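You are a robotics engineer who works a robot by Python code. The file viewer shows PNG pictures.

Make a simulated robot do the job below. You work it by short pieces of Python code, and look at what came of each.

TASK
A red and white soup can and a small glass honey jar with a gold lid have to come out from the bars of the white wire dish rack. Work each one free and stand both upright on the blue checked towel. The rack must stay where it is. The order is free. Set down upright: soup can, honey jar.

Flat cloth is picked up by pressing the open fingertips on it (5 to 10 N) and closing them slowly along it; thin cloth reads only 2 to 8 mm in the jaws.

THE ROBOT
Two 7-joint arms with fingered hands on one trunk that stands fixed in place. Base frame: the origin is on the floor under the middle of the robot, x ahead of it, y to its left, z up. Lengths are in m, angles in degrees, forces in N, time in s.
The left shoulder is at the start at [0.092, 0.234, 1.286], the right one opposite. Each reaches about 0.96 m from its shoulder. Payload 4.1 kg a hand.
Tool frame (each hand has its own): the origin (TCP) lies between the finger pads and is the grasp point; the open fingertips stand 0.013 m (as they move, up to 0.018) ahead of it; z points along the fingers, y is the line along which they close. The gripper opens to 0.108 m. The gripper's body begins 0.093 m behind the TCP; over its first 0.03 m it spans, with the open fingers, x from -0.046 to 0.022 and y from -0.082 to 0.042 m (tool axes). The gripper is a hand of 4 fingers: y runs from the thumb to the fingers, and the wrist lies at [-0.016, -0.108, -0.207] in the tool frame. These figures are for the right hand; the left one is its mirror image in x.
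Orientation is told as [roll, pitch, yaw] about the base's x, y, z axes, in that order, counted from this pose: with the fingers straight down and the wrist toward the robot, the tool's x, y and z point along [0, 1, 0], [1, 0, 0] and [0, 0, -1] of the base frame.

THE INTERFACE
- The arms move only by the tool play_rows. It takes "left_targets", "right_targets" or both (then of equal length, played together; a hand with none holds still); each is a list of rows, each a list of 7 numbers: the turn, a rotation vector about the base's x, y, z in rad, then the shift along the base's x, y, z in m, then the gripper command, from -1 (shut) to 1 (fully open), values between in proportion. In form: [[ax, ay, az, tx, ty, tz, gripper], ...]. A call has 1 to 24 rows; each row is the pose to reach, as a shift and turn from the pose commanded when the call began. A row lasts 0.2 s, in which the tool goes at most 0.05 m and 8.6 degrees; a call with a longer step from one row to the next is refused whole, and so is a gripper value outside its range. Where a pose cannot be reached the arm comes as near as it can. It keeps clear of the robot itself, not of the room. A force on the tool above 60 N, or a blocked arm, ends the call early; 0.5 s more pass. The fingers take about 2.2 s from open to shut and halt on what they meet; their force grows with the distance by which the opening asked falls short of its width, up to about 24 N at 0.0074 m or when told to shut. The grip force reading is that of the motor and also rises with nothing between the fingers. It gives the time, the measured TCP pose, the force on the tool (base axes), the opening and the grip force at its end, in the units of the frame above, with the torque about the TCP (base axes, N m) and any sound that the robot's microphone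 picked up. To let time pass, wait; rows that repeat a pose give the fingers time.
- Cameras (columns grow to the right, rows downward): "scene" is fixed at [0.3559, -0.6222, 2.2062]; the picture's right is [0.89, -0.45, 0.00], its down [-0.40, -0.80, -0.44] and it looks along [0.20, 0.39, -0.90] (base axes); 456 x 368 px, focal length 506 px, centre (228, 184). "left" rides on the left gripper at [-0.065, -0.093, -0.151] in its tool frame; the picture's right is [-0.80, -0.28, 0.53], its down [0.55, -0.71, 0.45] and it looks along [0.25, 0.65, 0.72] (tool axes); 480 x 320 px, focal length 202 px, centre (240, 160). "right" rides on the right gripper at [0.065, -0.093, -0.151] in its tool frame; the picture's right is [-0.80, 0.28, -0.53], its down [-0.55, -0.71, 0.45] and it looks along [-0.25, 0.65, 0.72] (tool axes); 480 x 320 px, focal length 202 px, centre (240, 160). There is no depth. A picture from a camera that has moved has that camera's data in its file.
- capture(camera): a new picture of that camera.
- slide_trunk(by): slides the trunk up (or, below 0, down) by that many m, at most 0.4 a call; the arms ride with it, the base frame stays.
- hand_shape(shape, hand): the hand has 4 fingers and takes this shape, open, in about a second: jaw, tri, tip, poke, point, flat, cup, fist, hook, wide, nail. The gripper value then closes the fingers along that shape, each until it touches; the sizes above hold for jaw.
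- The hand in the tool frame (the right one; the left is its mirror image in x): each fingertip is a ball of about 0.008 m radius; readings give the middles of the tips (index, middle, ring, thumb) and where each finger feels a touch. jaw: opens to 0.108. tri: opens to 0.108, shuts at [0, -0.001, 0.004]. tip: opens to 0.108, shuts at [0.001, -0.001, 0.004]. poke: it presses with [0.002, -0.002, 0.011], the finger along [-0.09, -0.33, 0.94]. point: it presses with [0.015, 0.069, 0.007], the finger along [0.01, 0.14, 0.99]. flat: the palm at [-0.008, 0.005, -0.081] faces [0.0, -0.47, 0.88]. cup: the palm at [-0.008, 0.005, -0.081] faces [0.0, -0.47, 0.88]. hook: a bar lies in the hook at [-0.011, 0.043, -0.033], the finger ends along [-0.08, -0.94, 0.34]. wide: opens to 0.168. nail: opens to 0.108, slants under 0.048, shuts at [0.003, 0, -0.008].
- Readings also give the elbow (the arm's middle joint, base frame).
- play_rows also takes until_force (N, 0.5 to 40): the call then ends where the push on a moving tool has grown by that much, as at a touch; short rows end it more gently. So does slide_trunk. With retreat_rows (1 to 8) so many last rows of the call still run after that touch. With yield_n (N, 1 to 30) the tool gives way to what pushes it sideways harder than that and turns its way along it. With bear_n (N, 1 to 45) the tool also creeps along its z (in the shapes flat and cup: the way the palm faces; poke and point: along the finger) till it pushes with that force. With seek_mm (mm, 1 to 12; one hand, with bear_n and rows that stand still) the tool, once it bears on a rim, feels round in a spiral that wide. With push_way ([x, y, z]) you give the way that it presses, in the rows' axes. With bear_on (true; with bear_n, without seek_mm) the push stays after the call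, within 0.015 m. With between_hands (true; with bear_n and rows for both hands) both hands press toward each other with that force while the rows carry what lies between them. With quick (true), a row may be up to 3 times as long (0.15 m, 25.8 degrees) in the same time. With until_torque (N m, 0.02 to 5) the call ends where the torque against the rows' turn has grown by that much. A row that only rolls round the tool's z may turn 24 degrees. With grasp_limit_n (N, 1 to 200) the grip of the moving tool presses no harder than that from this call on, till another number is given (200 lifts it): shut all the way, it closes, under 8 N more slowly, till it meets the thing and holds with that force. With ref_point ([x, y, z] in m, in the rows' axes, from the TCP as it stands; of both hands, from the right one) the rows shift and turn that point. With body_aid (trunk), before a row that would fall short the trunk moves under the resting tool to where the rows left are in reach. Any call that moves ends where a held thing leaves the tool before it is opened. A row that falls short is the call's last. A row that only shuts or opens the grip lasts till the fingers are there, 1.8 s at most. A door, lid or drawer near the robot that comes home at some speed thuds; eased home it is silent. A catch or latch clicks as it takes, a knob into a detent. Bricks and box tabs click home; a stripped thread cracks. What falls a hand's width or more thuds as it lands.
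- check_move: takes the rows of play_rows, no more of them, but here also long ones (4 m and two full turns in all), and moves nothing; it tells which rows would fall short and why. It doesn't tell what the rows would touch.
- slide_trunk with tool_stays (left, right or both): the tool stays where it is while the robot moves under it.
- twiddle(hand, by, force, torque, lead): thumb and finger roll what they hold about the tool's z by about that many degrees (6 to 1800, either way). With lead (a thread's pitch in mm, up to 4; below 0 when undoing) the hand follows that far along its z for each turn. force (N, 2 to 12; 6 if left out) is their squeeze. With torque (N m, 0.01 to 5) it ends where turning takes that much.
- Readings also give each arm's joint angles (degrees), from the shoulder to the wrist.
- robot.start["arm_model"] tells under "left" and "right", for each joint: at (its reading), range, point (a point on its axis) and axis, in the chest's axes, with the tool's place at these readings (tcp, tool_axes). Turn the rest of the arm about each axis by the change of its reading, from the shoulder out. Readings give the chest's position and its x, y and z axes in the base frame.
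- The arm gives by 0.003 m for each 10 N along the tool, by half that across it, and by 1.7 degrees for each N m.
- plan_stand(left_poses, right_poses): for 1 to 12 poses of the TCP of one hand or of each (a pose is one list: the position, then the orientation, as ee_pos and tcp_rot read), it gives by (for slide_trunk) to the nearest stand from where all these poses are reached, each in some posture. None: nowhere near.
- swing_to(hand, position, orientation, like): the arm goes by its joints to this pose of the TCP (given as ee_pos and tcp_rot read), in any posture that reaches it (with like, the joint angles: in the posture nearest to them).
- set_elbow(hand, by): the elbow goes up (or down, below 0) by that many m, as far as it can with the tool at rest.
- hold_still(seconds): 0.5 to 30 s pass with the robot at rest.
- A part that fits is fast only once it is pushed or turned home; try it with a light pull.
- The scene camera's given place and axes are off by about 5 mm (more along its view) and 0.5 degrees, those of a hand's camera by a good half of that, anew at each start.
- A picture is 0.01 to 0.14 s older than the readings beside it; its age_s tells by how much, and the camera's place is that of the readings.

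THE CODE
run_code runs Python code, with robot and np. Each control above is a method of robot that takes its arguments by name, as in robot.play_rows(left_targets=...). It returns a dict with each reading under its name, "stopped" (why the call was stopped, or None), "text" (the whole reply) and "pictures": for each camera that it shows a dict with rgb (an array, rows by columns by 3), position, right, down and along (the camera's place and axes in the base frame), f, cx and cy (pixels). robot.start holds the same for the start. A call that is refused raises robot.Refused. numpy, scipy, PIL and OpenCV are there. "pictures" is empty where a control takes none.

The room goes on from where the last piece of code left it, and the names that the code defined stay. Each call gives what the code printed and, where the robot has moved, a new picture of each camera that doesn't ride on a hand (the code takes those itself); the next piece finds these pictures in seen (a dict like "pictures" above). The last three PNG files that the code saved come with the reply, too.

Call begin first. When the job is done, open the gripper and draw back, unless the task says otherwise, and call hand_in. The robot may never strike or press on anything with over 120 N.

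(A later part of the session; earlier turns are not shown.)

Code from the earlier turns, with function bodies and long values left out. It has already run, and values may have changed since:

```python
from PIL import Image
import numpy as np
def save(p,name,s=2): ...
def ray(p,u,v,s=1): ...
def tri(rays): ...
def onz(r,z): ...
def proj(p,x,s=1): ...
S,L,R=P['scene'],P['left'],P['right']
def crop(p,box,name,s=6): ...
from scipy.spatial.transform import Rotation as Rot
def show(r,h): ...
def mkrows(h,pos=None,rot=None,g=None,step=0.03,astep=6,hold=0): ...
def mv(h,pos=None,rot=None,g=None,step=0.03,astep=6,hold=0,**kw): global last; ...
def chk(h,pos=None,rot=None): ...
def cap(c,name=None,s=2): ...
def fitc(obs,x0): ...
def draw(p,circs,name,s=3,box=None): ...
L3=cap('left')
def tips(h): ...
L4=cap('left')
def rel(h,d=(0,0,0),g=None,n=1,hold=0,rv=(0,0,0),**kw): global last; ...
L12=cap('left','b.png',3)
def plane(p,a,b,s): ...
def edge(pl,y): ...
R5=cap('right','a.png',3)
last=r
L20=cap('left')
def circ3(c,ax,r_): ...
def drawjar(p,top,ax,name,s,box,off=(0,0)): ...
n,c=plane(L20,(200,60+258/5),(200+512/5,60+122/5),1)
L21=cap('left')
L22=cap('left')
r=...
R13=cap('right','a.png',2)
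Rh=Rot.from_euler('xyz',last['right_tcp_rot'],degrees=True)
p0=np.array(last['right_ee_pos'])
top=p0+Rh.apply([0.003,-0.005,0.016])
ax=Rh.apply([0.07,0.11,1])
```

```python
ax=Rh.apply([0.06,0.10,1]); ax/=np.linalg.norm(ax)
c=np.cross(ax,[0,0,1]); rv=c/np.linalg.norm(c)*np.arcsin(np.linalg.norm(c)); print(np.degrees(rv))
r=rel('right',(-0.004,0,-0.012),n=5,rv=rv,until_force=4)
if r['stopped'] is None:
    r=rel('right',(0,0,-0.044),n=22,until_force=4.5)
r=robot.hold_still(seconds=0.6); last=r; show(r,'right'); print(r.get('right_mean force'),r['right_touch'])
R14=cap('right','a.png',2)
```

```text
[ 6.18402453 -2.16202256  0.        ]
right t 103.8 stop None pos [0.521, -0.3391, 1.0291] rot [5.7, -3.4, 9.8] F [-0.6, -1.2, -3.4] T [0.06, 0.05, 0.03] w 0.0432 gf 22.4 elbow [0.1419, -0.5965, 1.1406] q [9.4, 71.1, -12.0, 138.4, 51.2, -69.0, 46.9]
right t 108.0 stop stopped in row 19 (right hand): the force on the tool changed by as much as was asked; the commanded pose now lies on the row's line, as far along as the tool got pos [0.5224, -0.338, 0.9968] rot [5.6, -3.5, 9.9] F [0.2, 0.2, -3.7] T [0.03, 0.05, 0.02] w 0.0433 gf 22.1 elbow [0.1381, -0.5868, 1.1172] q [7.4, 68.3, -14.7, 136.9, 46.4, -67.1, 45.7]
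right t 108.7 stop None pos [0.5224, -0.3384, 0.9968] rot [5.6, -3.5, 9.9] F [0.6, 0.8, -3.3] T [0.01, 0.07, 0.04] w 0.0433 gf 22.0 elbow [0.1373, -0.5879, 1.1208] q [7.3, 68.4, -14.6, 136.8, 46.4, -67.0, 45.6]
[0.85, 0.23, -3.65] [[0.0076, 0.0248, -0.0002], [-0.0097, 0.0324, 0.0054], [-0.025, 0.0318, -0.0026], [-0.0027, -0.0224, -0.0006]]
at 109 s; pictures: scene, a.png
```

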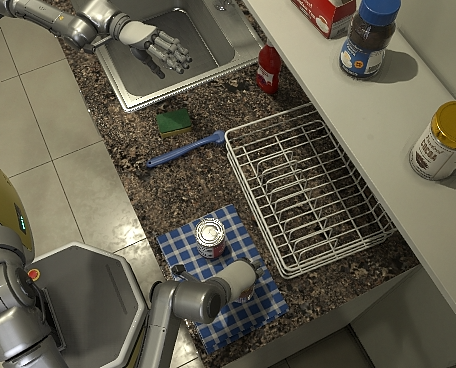

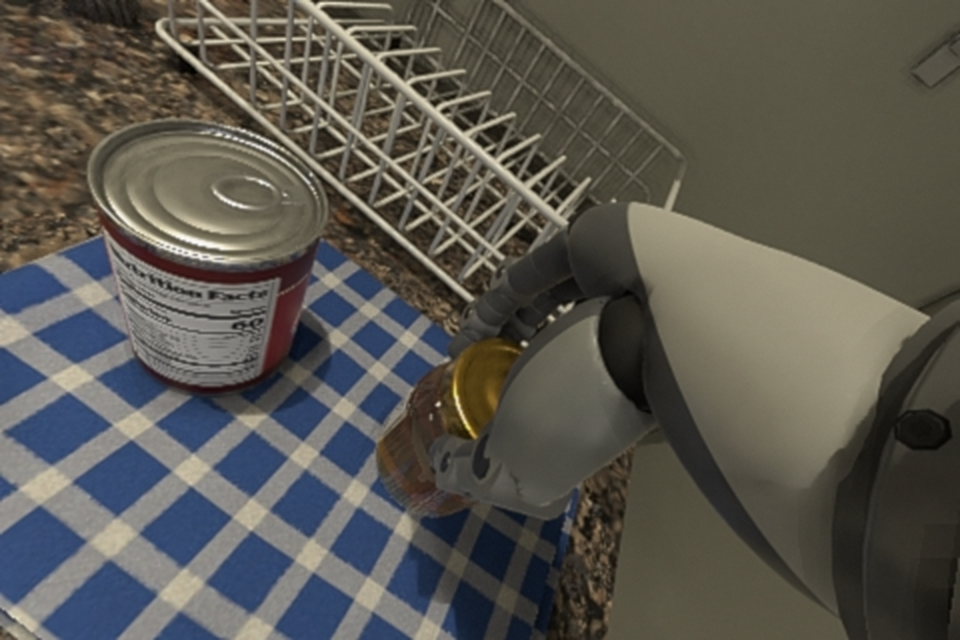

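```python
for i in range(4):
    r=rel('right',(0,0,-0.001),n=1,hold=3)
    f=r.get('right_mean force'); print(f)
    if f[2]>-0.8: break
```

```text
right t 110.0 stop None pos [0.5203, -0.3406, 0.9987] rot [5.7, -3.6, 10.0] F [1.4, -0.1, -1.1] T [0.06, 0.01, 0.01] w 0.0433 gf 21.5 elbow [0.1328, -0.5905, 1.1168] q [7.0, 68.4, -14.5, 137.0, 46.2, -66.8, 45.6]
[1.04, 0.12, -1.47]
right t 111.2 stop None pos [0.5204, -0.3409, 0.9985] rot [5.7, -3.6, 10.0] F [1.1, 1.0, -0.2] T [0.06, -0.03, -0.01] w 0.0432 gf 21.9 elbow [0.1328, -0.5905, 1.1168] q [7.0, 68.4, -14.5, 136.9, 46.2, -66.8, 45.6]
[0.51, 0.3, -0.67]
at 111 s; pictures: scene
```

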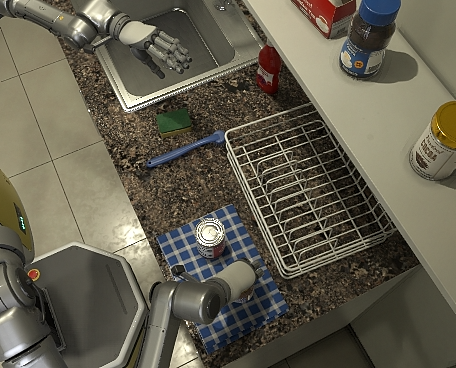

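```python
r=rel('right',g=0.1,hold=1)
r=rel('right',g=0.8,hold=1)
print(r.get('right_touch'),np.round(tips('right'),3))
R15=cap('right','a.png',2)
```

```text
right t 113.8 stop None pos [0.5203, -0.3409, 0.9973] rot [5.7, -3.6, 10.0] F [0.6, -0.9, 0.1] T [-0.03, -0.02, 0.0] w 0.0623 gf 0.2 elbow [0.134, -0.5906, 1.1198] q [7.1, 68.4, -14.5, 136.8, 46.4, -66.8, 45.5]
right t 115.7 stop None pos [0.5225, -0.3404, 0.9971] rot [5.7, -3.6, 10.0] F [-0.6, -0.3, 0.6] T [-0.01, 0.03, 0.0] w 0.0957 gf 0.1 elbow [0.1343, -0.5891, 1.1197] q [7.3, 68.4, -14.6, 136.7, 46.4, -66.8, 45.5]
None [[ 0.576 -0.321  0.998]
 [ 0.579 -0.339  0.996]
 [ 0.584 -0.358  0.998]
 [ 0.469 -0.356  0.991]]
at 116 s; pictures: scene, a.png
```

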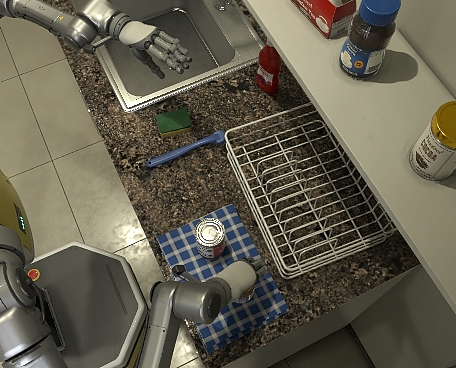

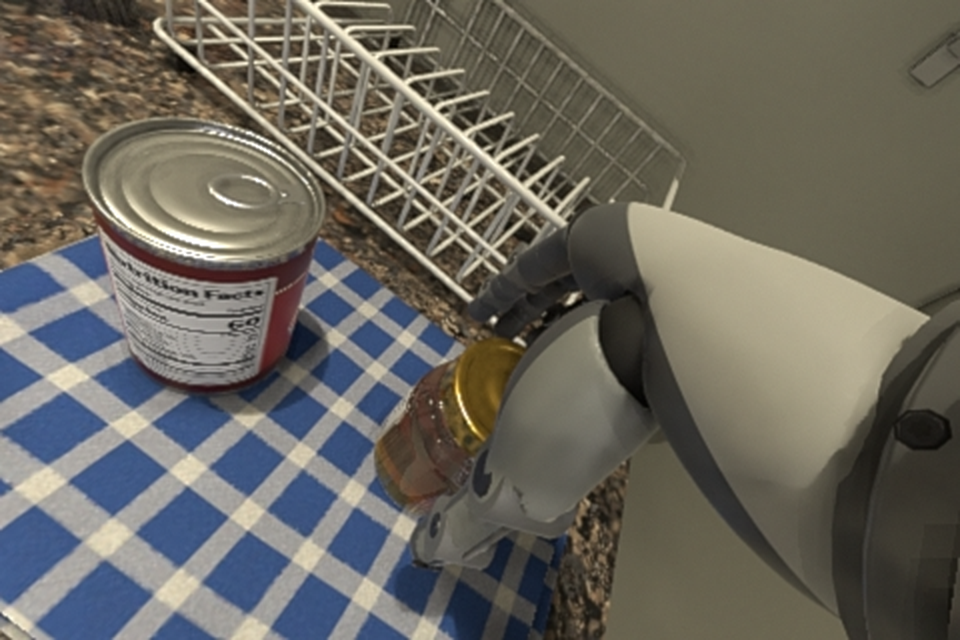

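```python
r=rel('right',(0,0,0.07),n=7,until_force=3)
if r['stopped'] is None:
    r=mv('right',[0.51,-0.38,1.14],[0,0,5],g=1.0,step=0.02)
    r=mv('right',[0.47,-0.53,1.18],[0,0,10],step=0.025)
r=robot.hold_still(seconds=2); last=r
R16=cap('right','a.png',2)
S2=cap('scene','b.png',3)
import cv2
a=cv2.GaussianBlur(S['rgb'].astype(float),(3,3),0); b=cv2.GaussianBlur(S2['rgb'].astype(float),(3,3),0)
d=np.clip(np.abs(a-b)*3,0,255).astype(np.uint8)
Image.fromarray(d).resize((912,736)).save('c.png')
```

```text
right t 119.0 stop None pos [0.5222, -0.3389, 1.0662] rot [5.7, -3.6, 10.0] F [-0.4, 0.5, -0.4] T [0.0, 0.02, 0.02] w 0.0957 gf 0.0 elbow [0.1499, -0.6038, 1.1656] q [12.3, 74.3, -9.2, 139.4, 56.8, -70.8, 48.1]
right t 120.5 stop None pos [0.5108, -0.3809, 1.1415] rot [0.2, 0.2, 5.0] F [-0.5, 0.1, 0.2] T [-0.02, 0.03, -0.01] w 0.1072 gf 0.0 elbow [0.1505, -0.6142, 1.2417] q [17.3, 84.9, -2.3, 138.6, 69.9, -78.4, 50.4]
right t 122.4 stop None pos [0.4683, -0.5275, 1.1765] rot [0.1, -0.2, 9.7] F [0.9, -0.5, 0.3] T [0.0, -0.01, 0.0] w 0.1072 gf 0.0 elbow [0.0694, -0.6196, 1.2105] q [-8.0, 79.4, 35.9, 124.2, 85.4, -83.5, 17.6]
at 124 s; pictures: scene, a.png, b.png, c.png
```

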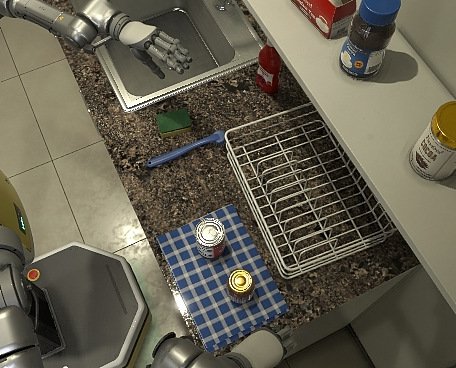

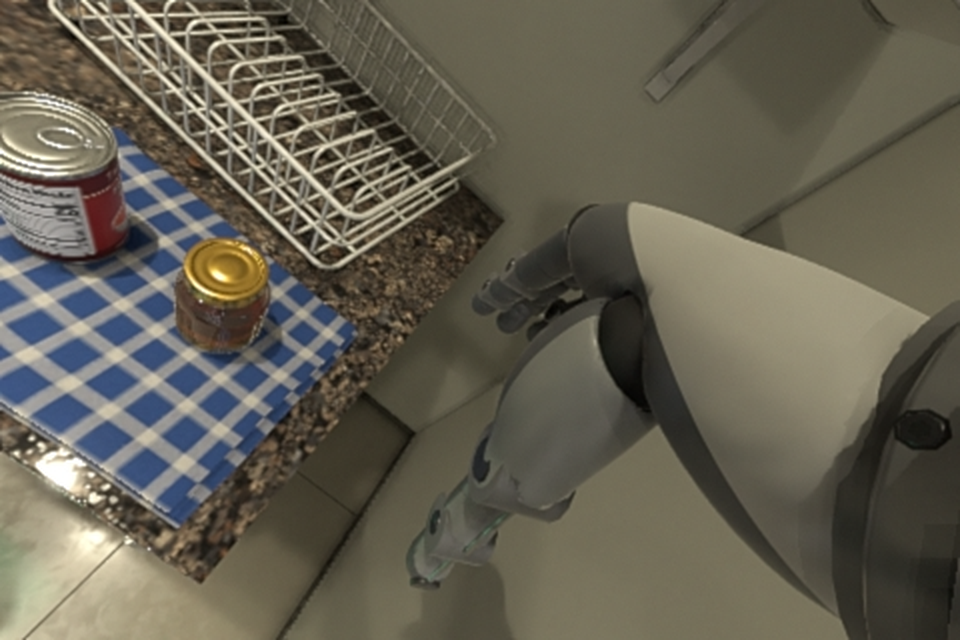

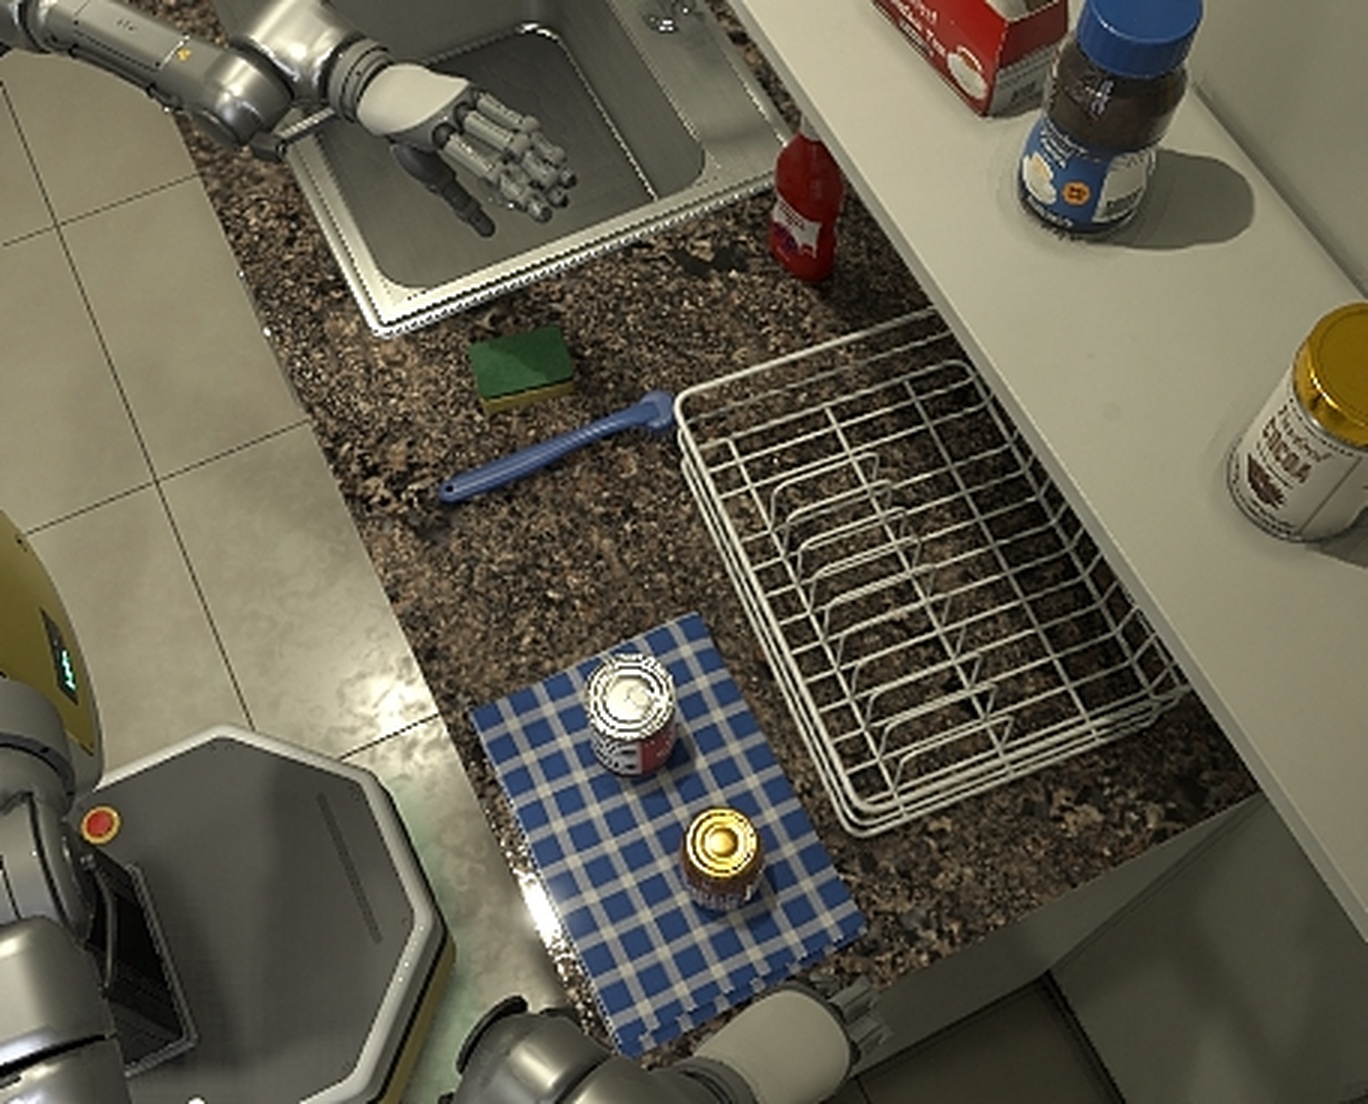

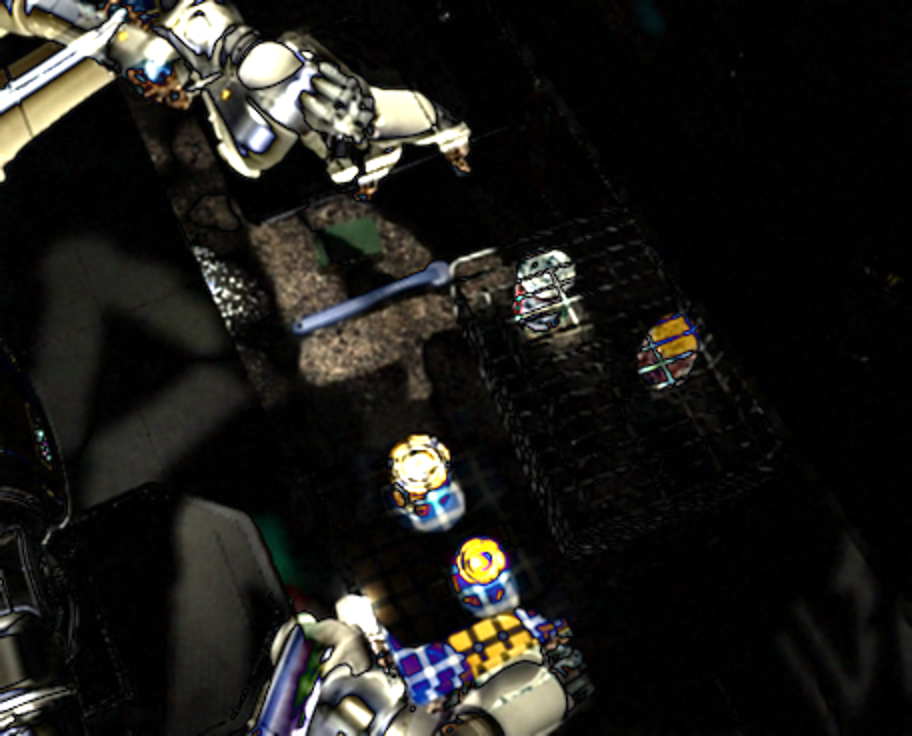

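Request:
hand_in()

```text
Handed in.
```

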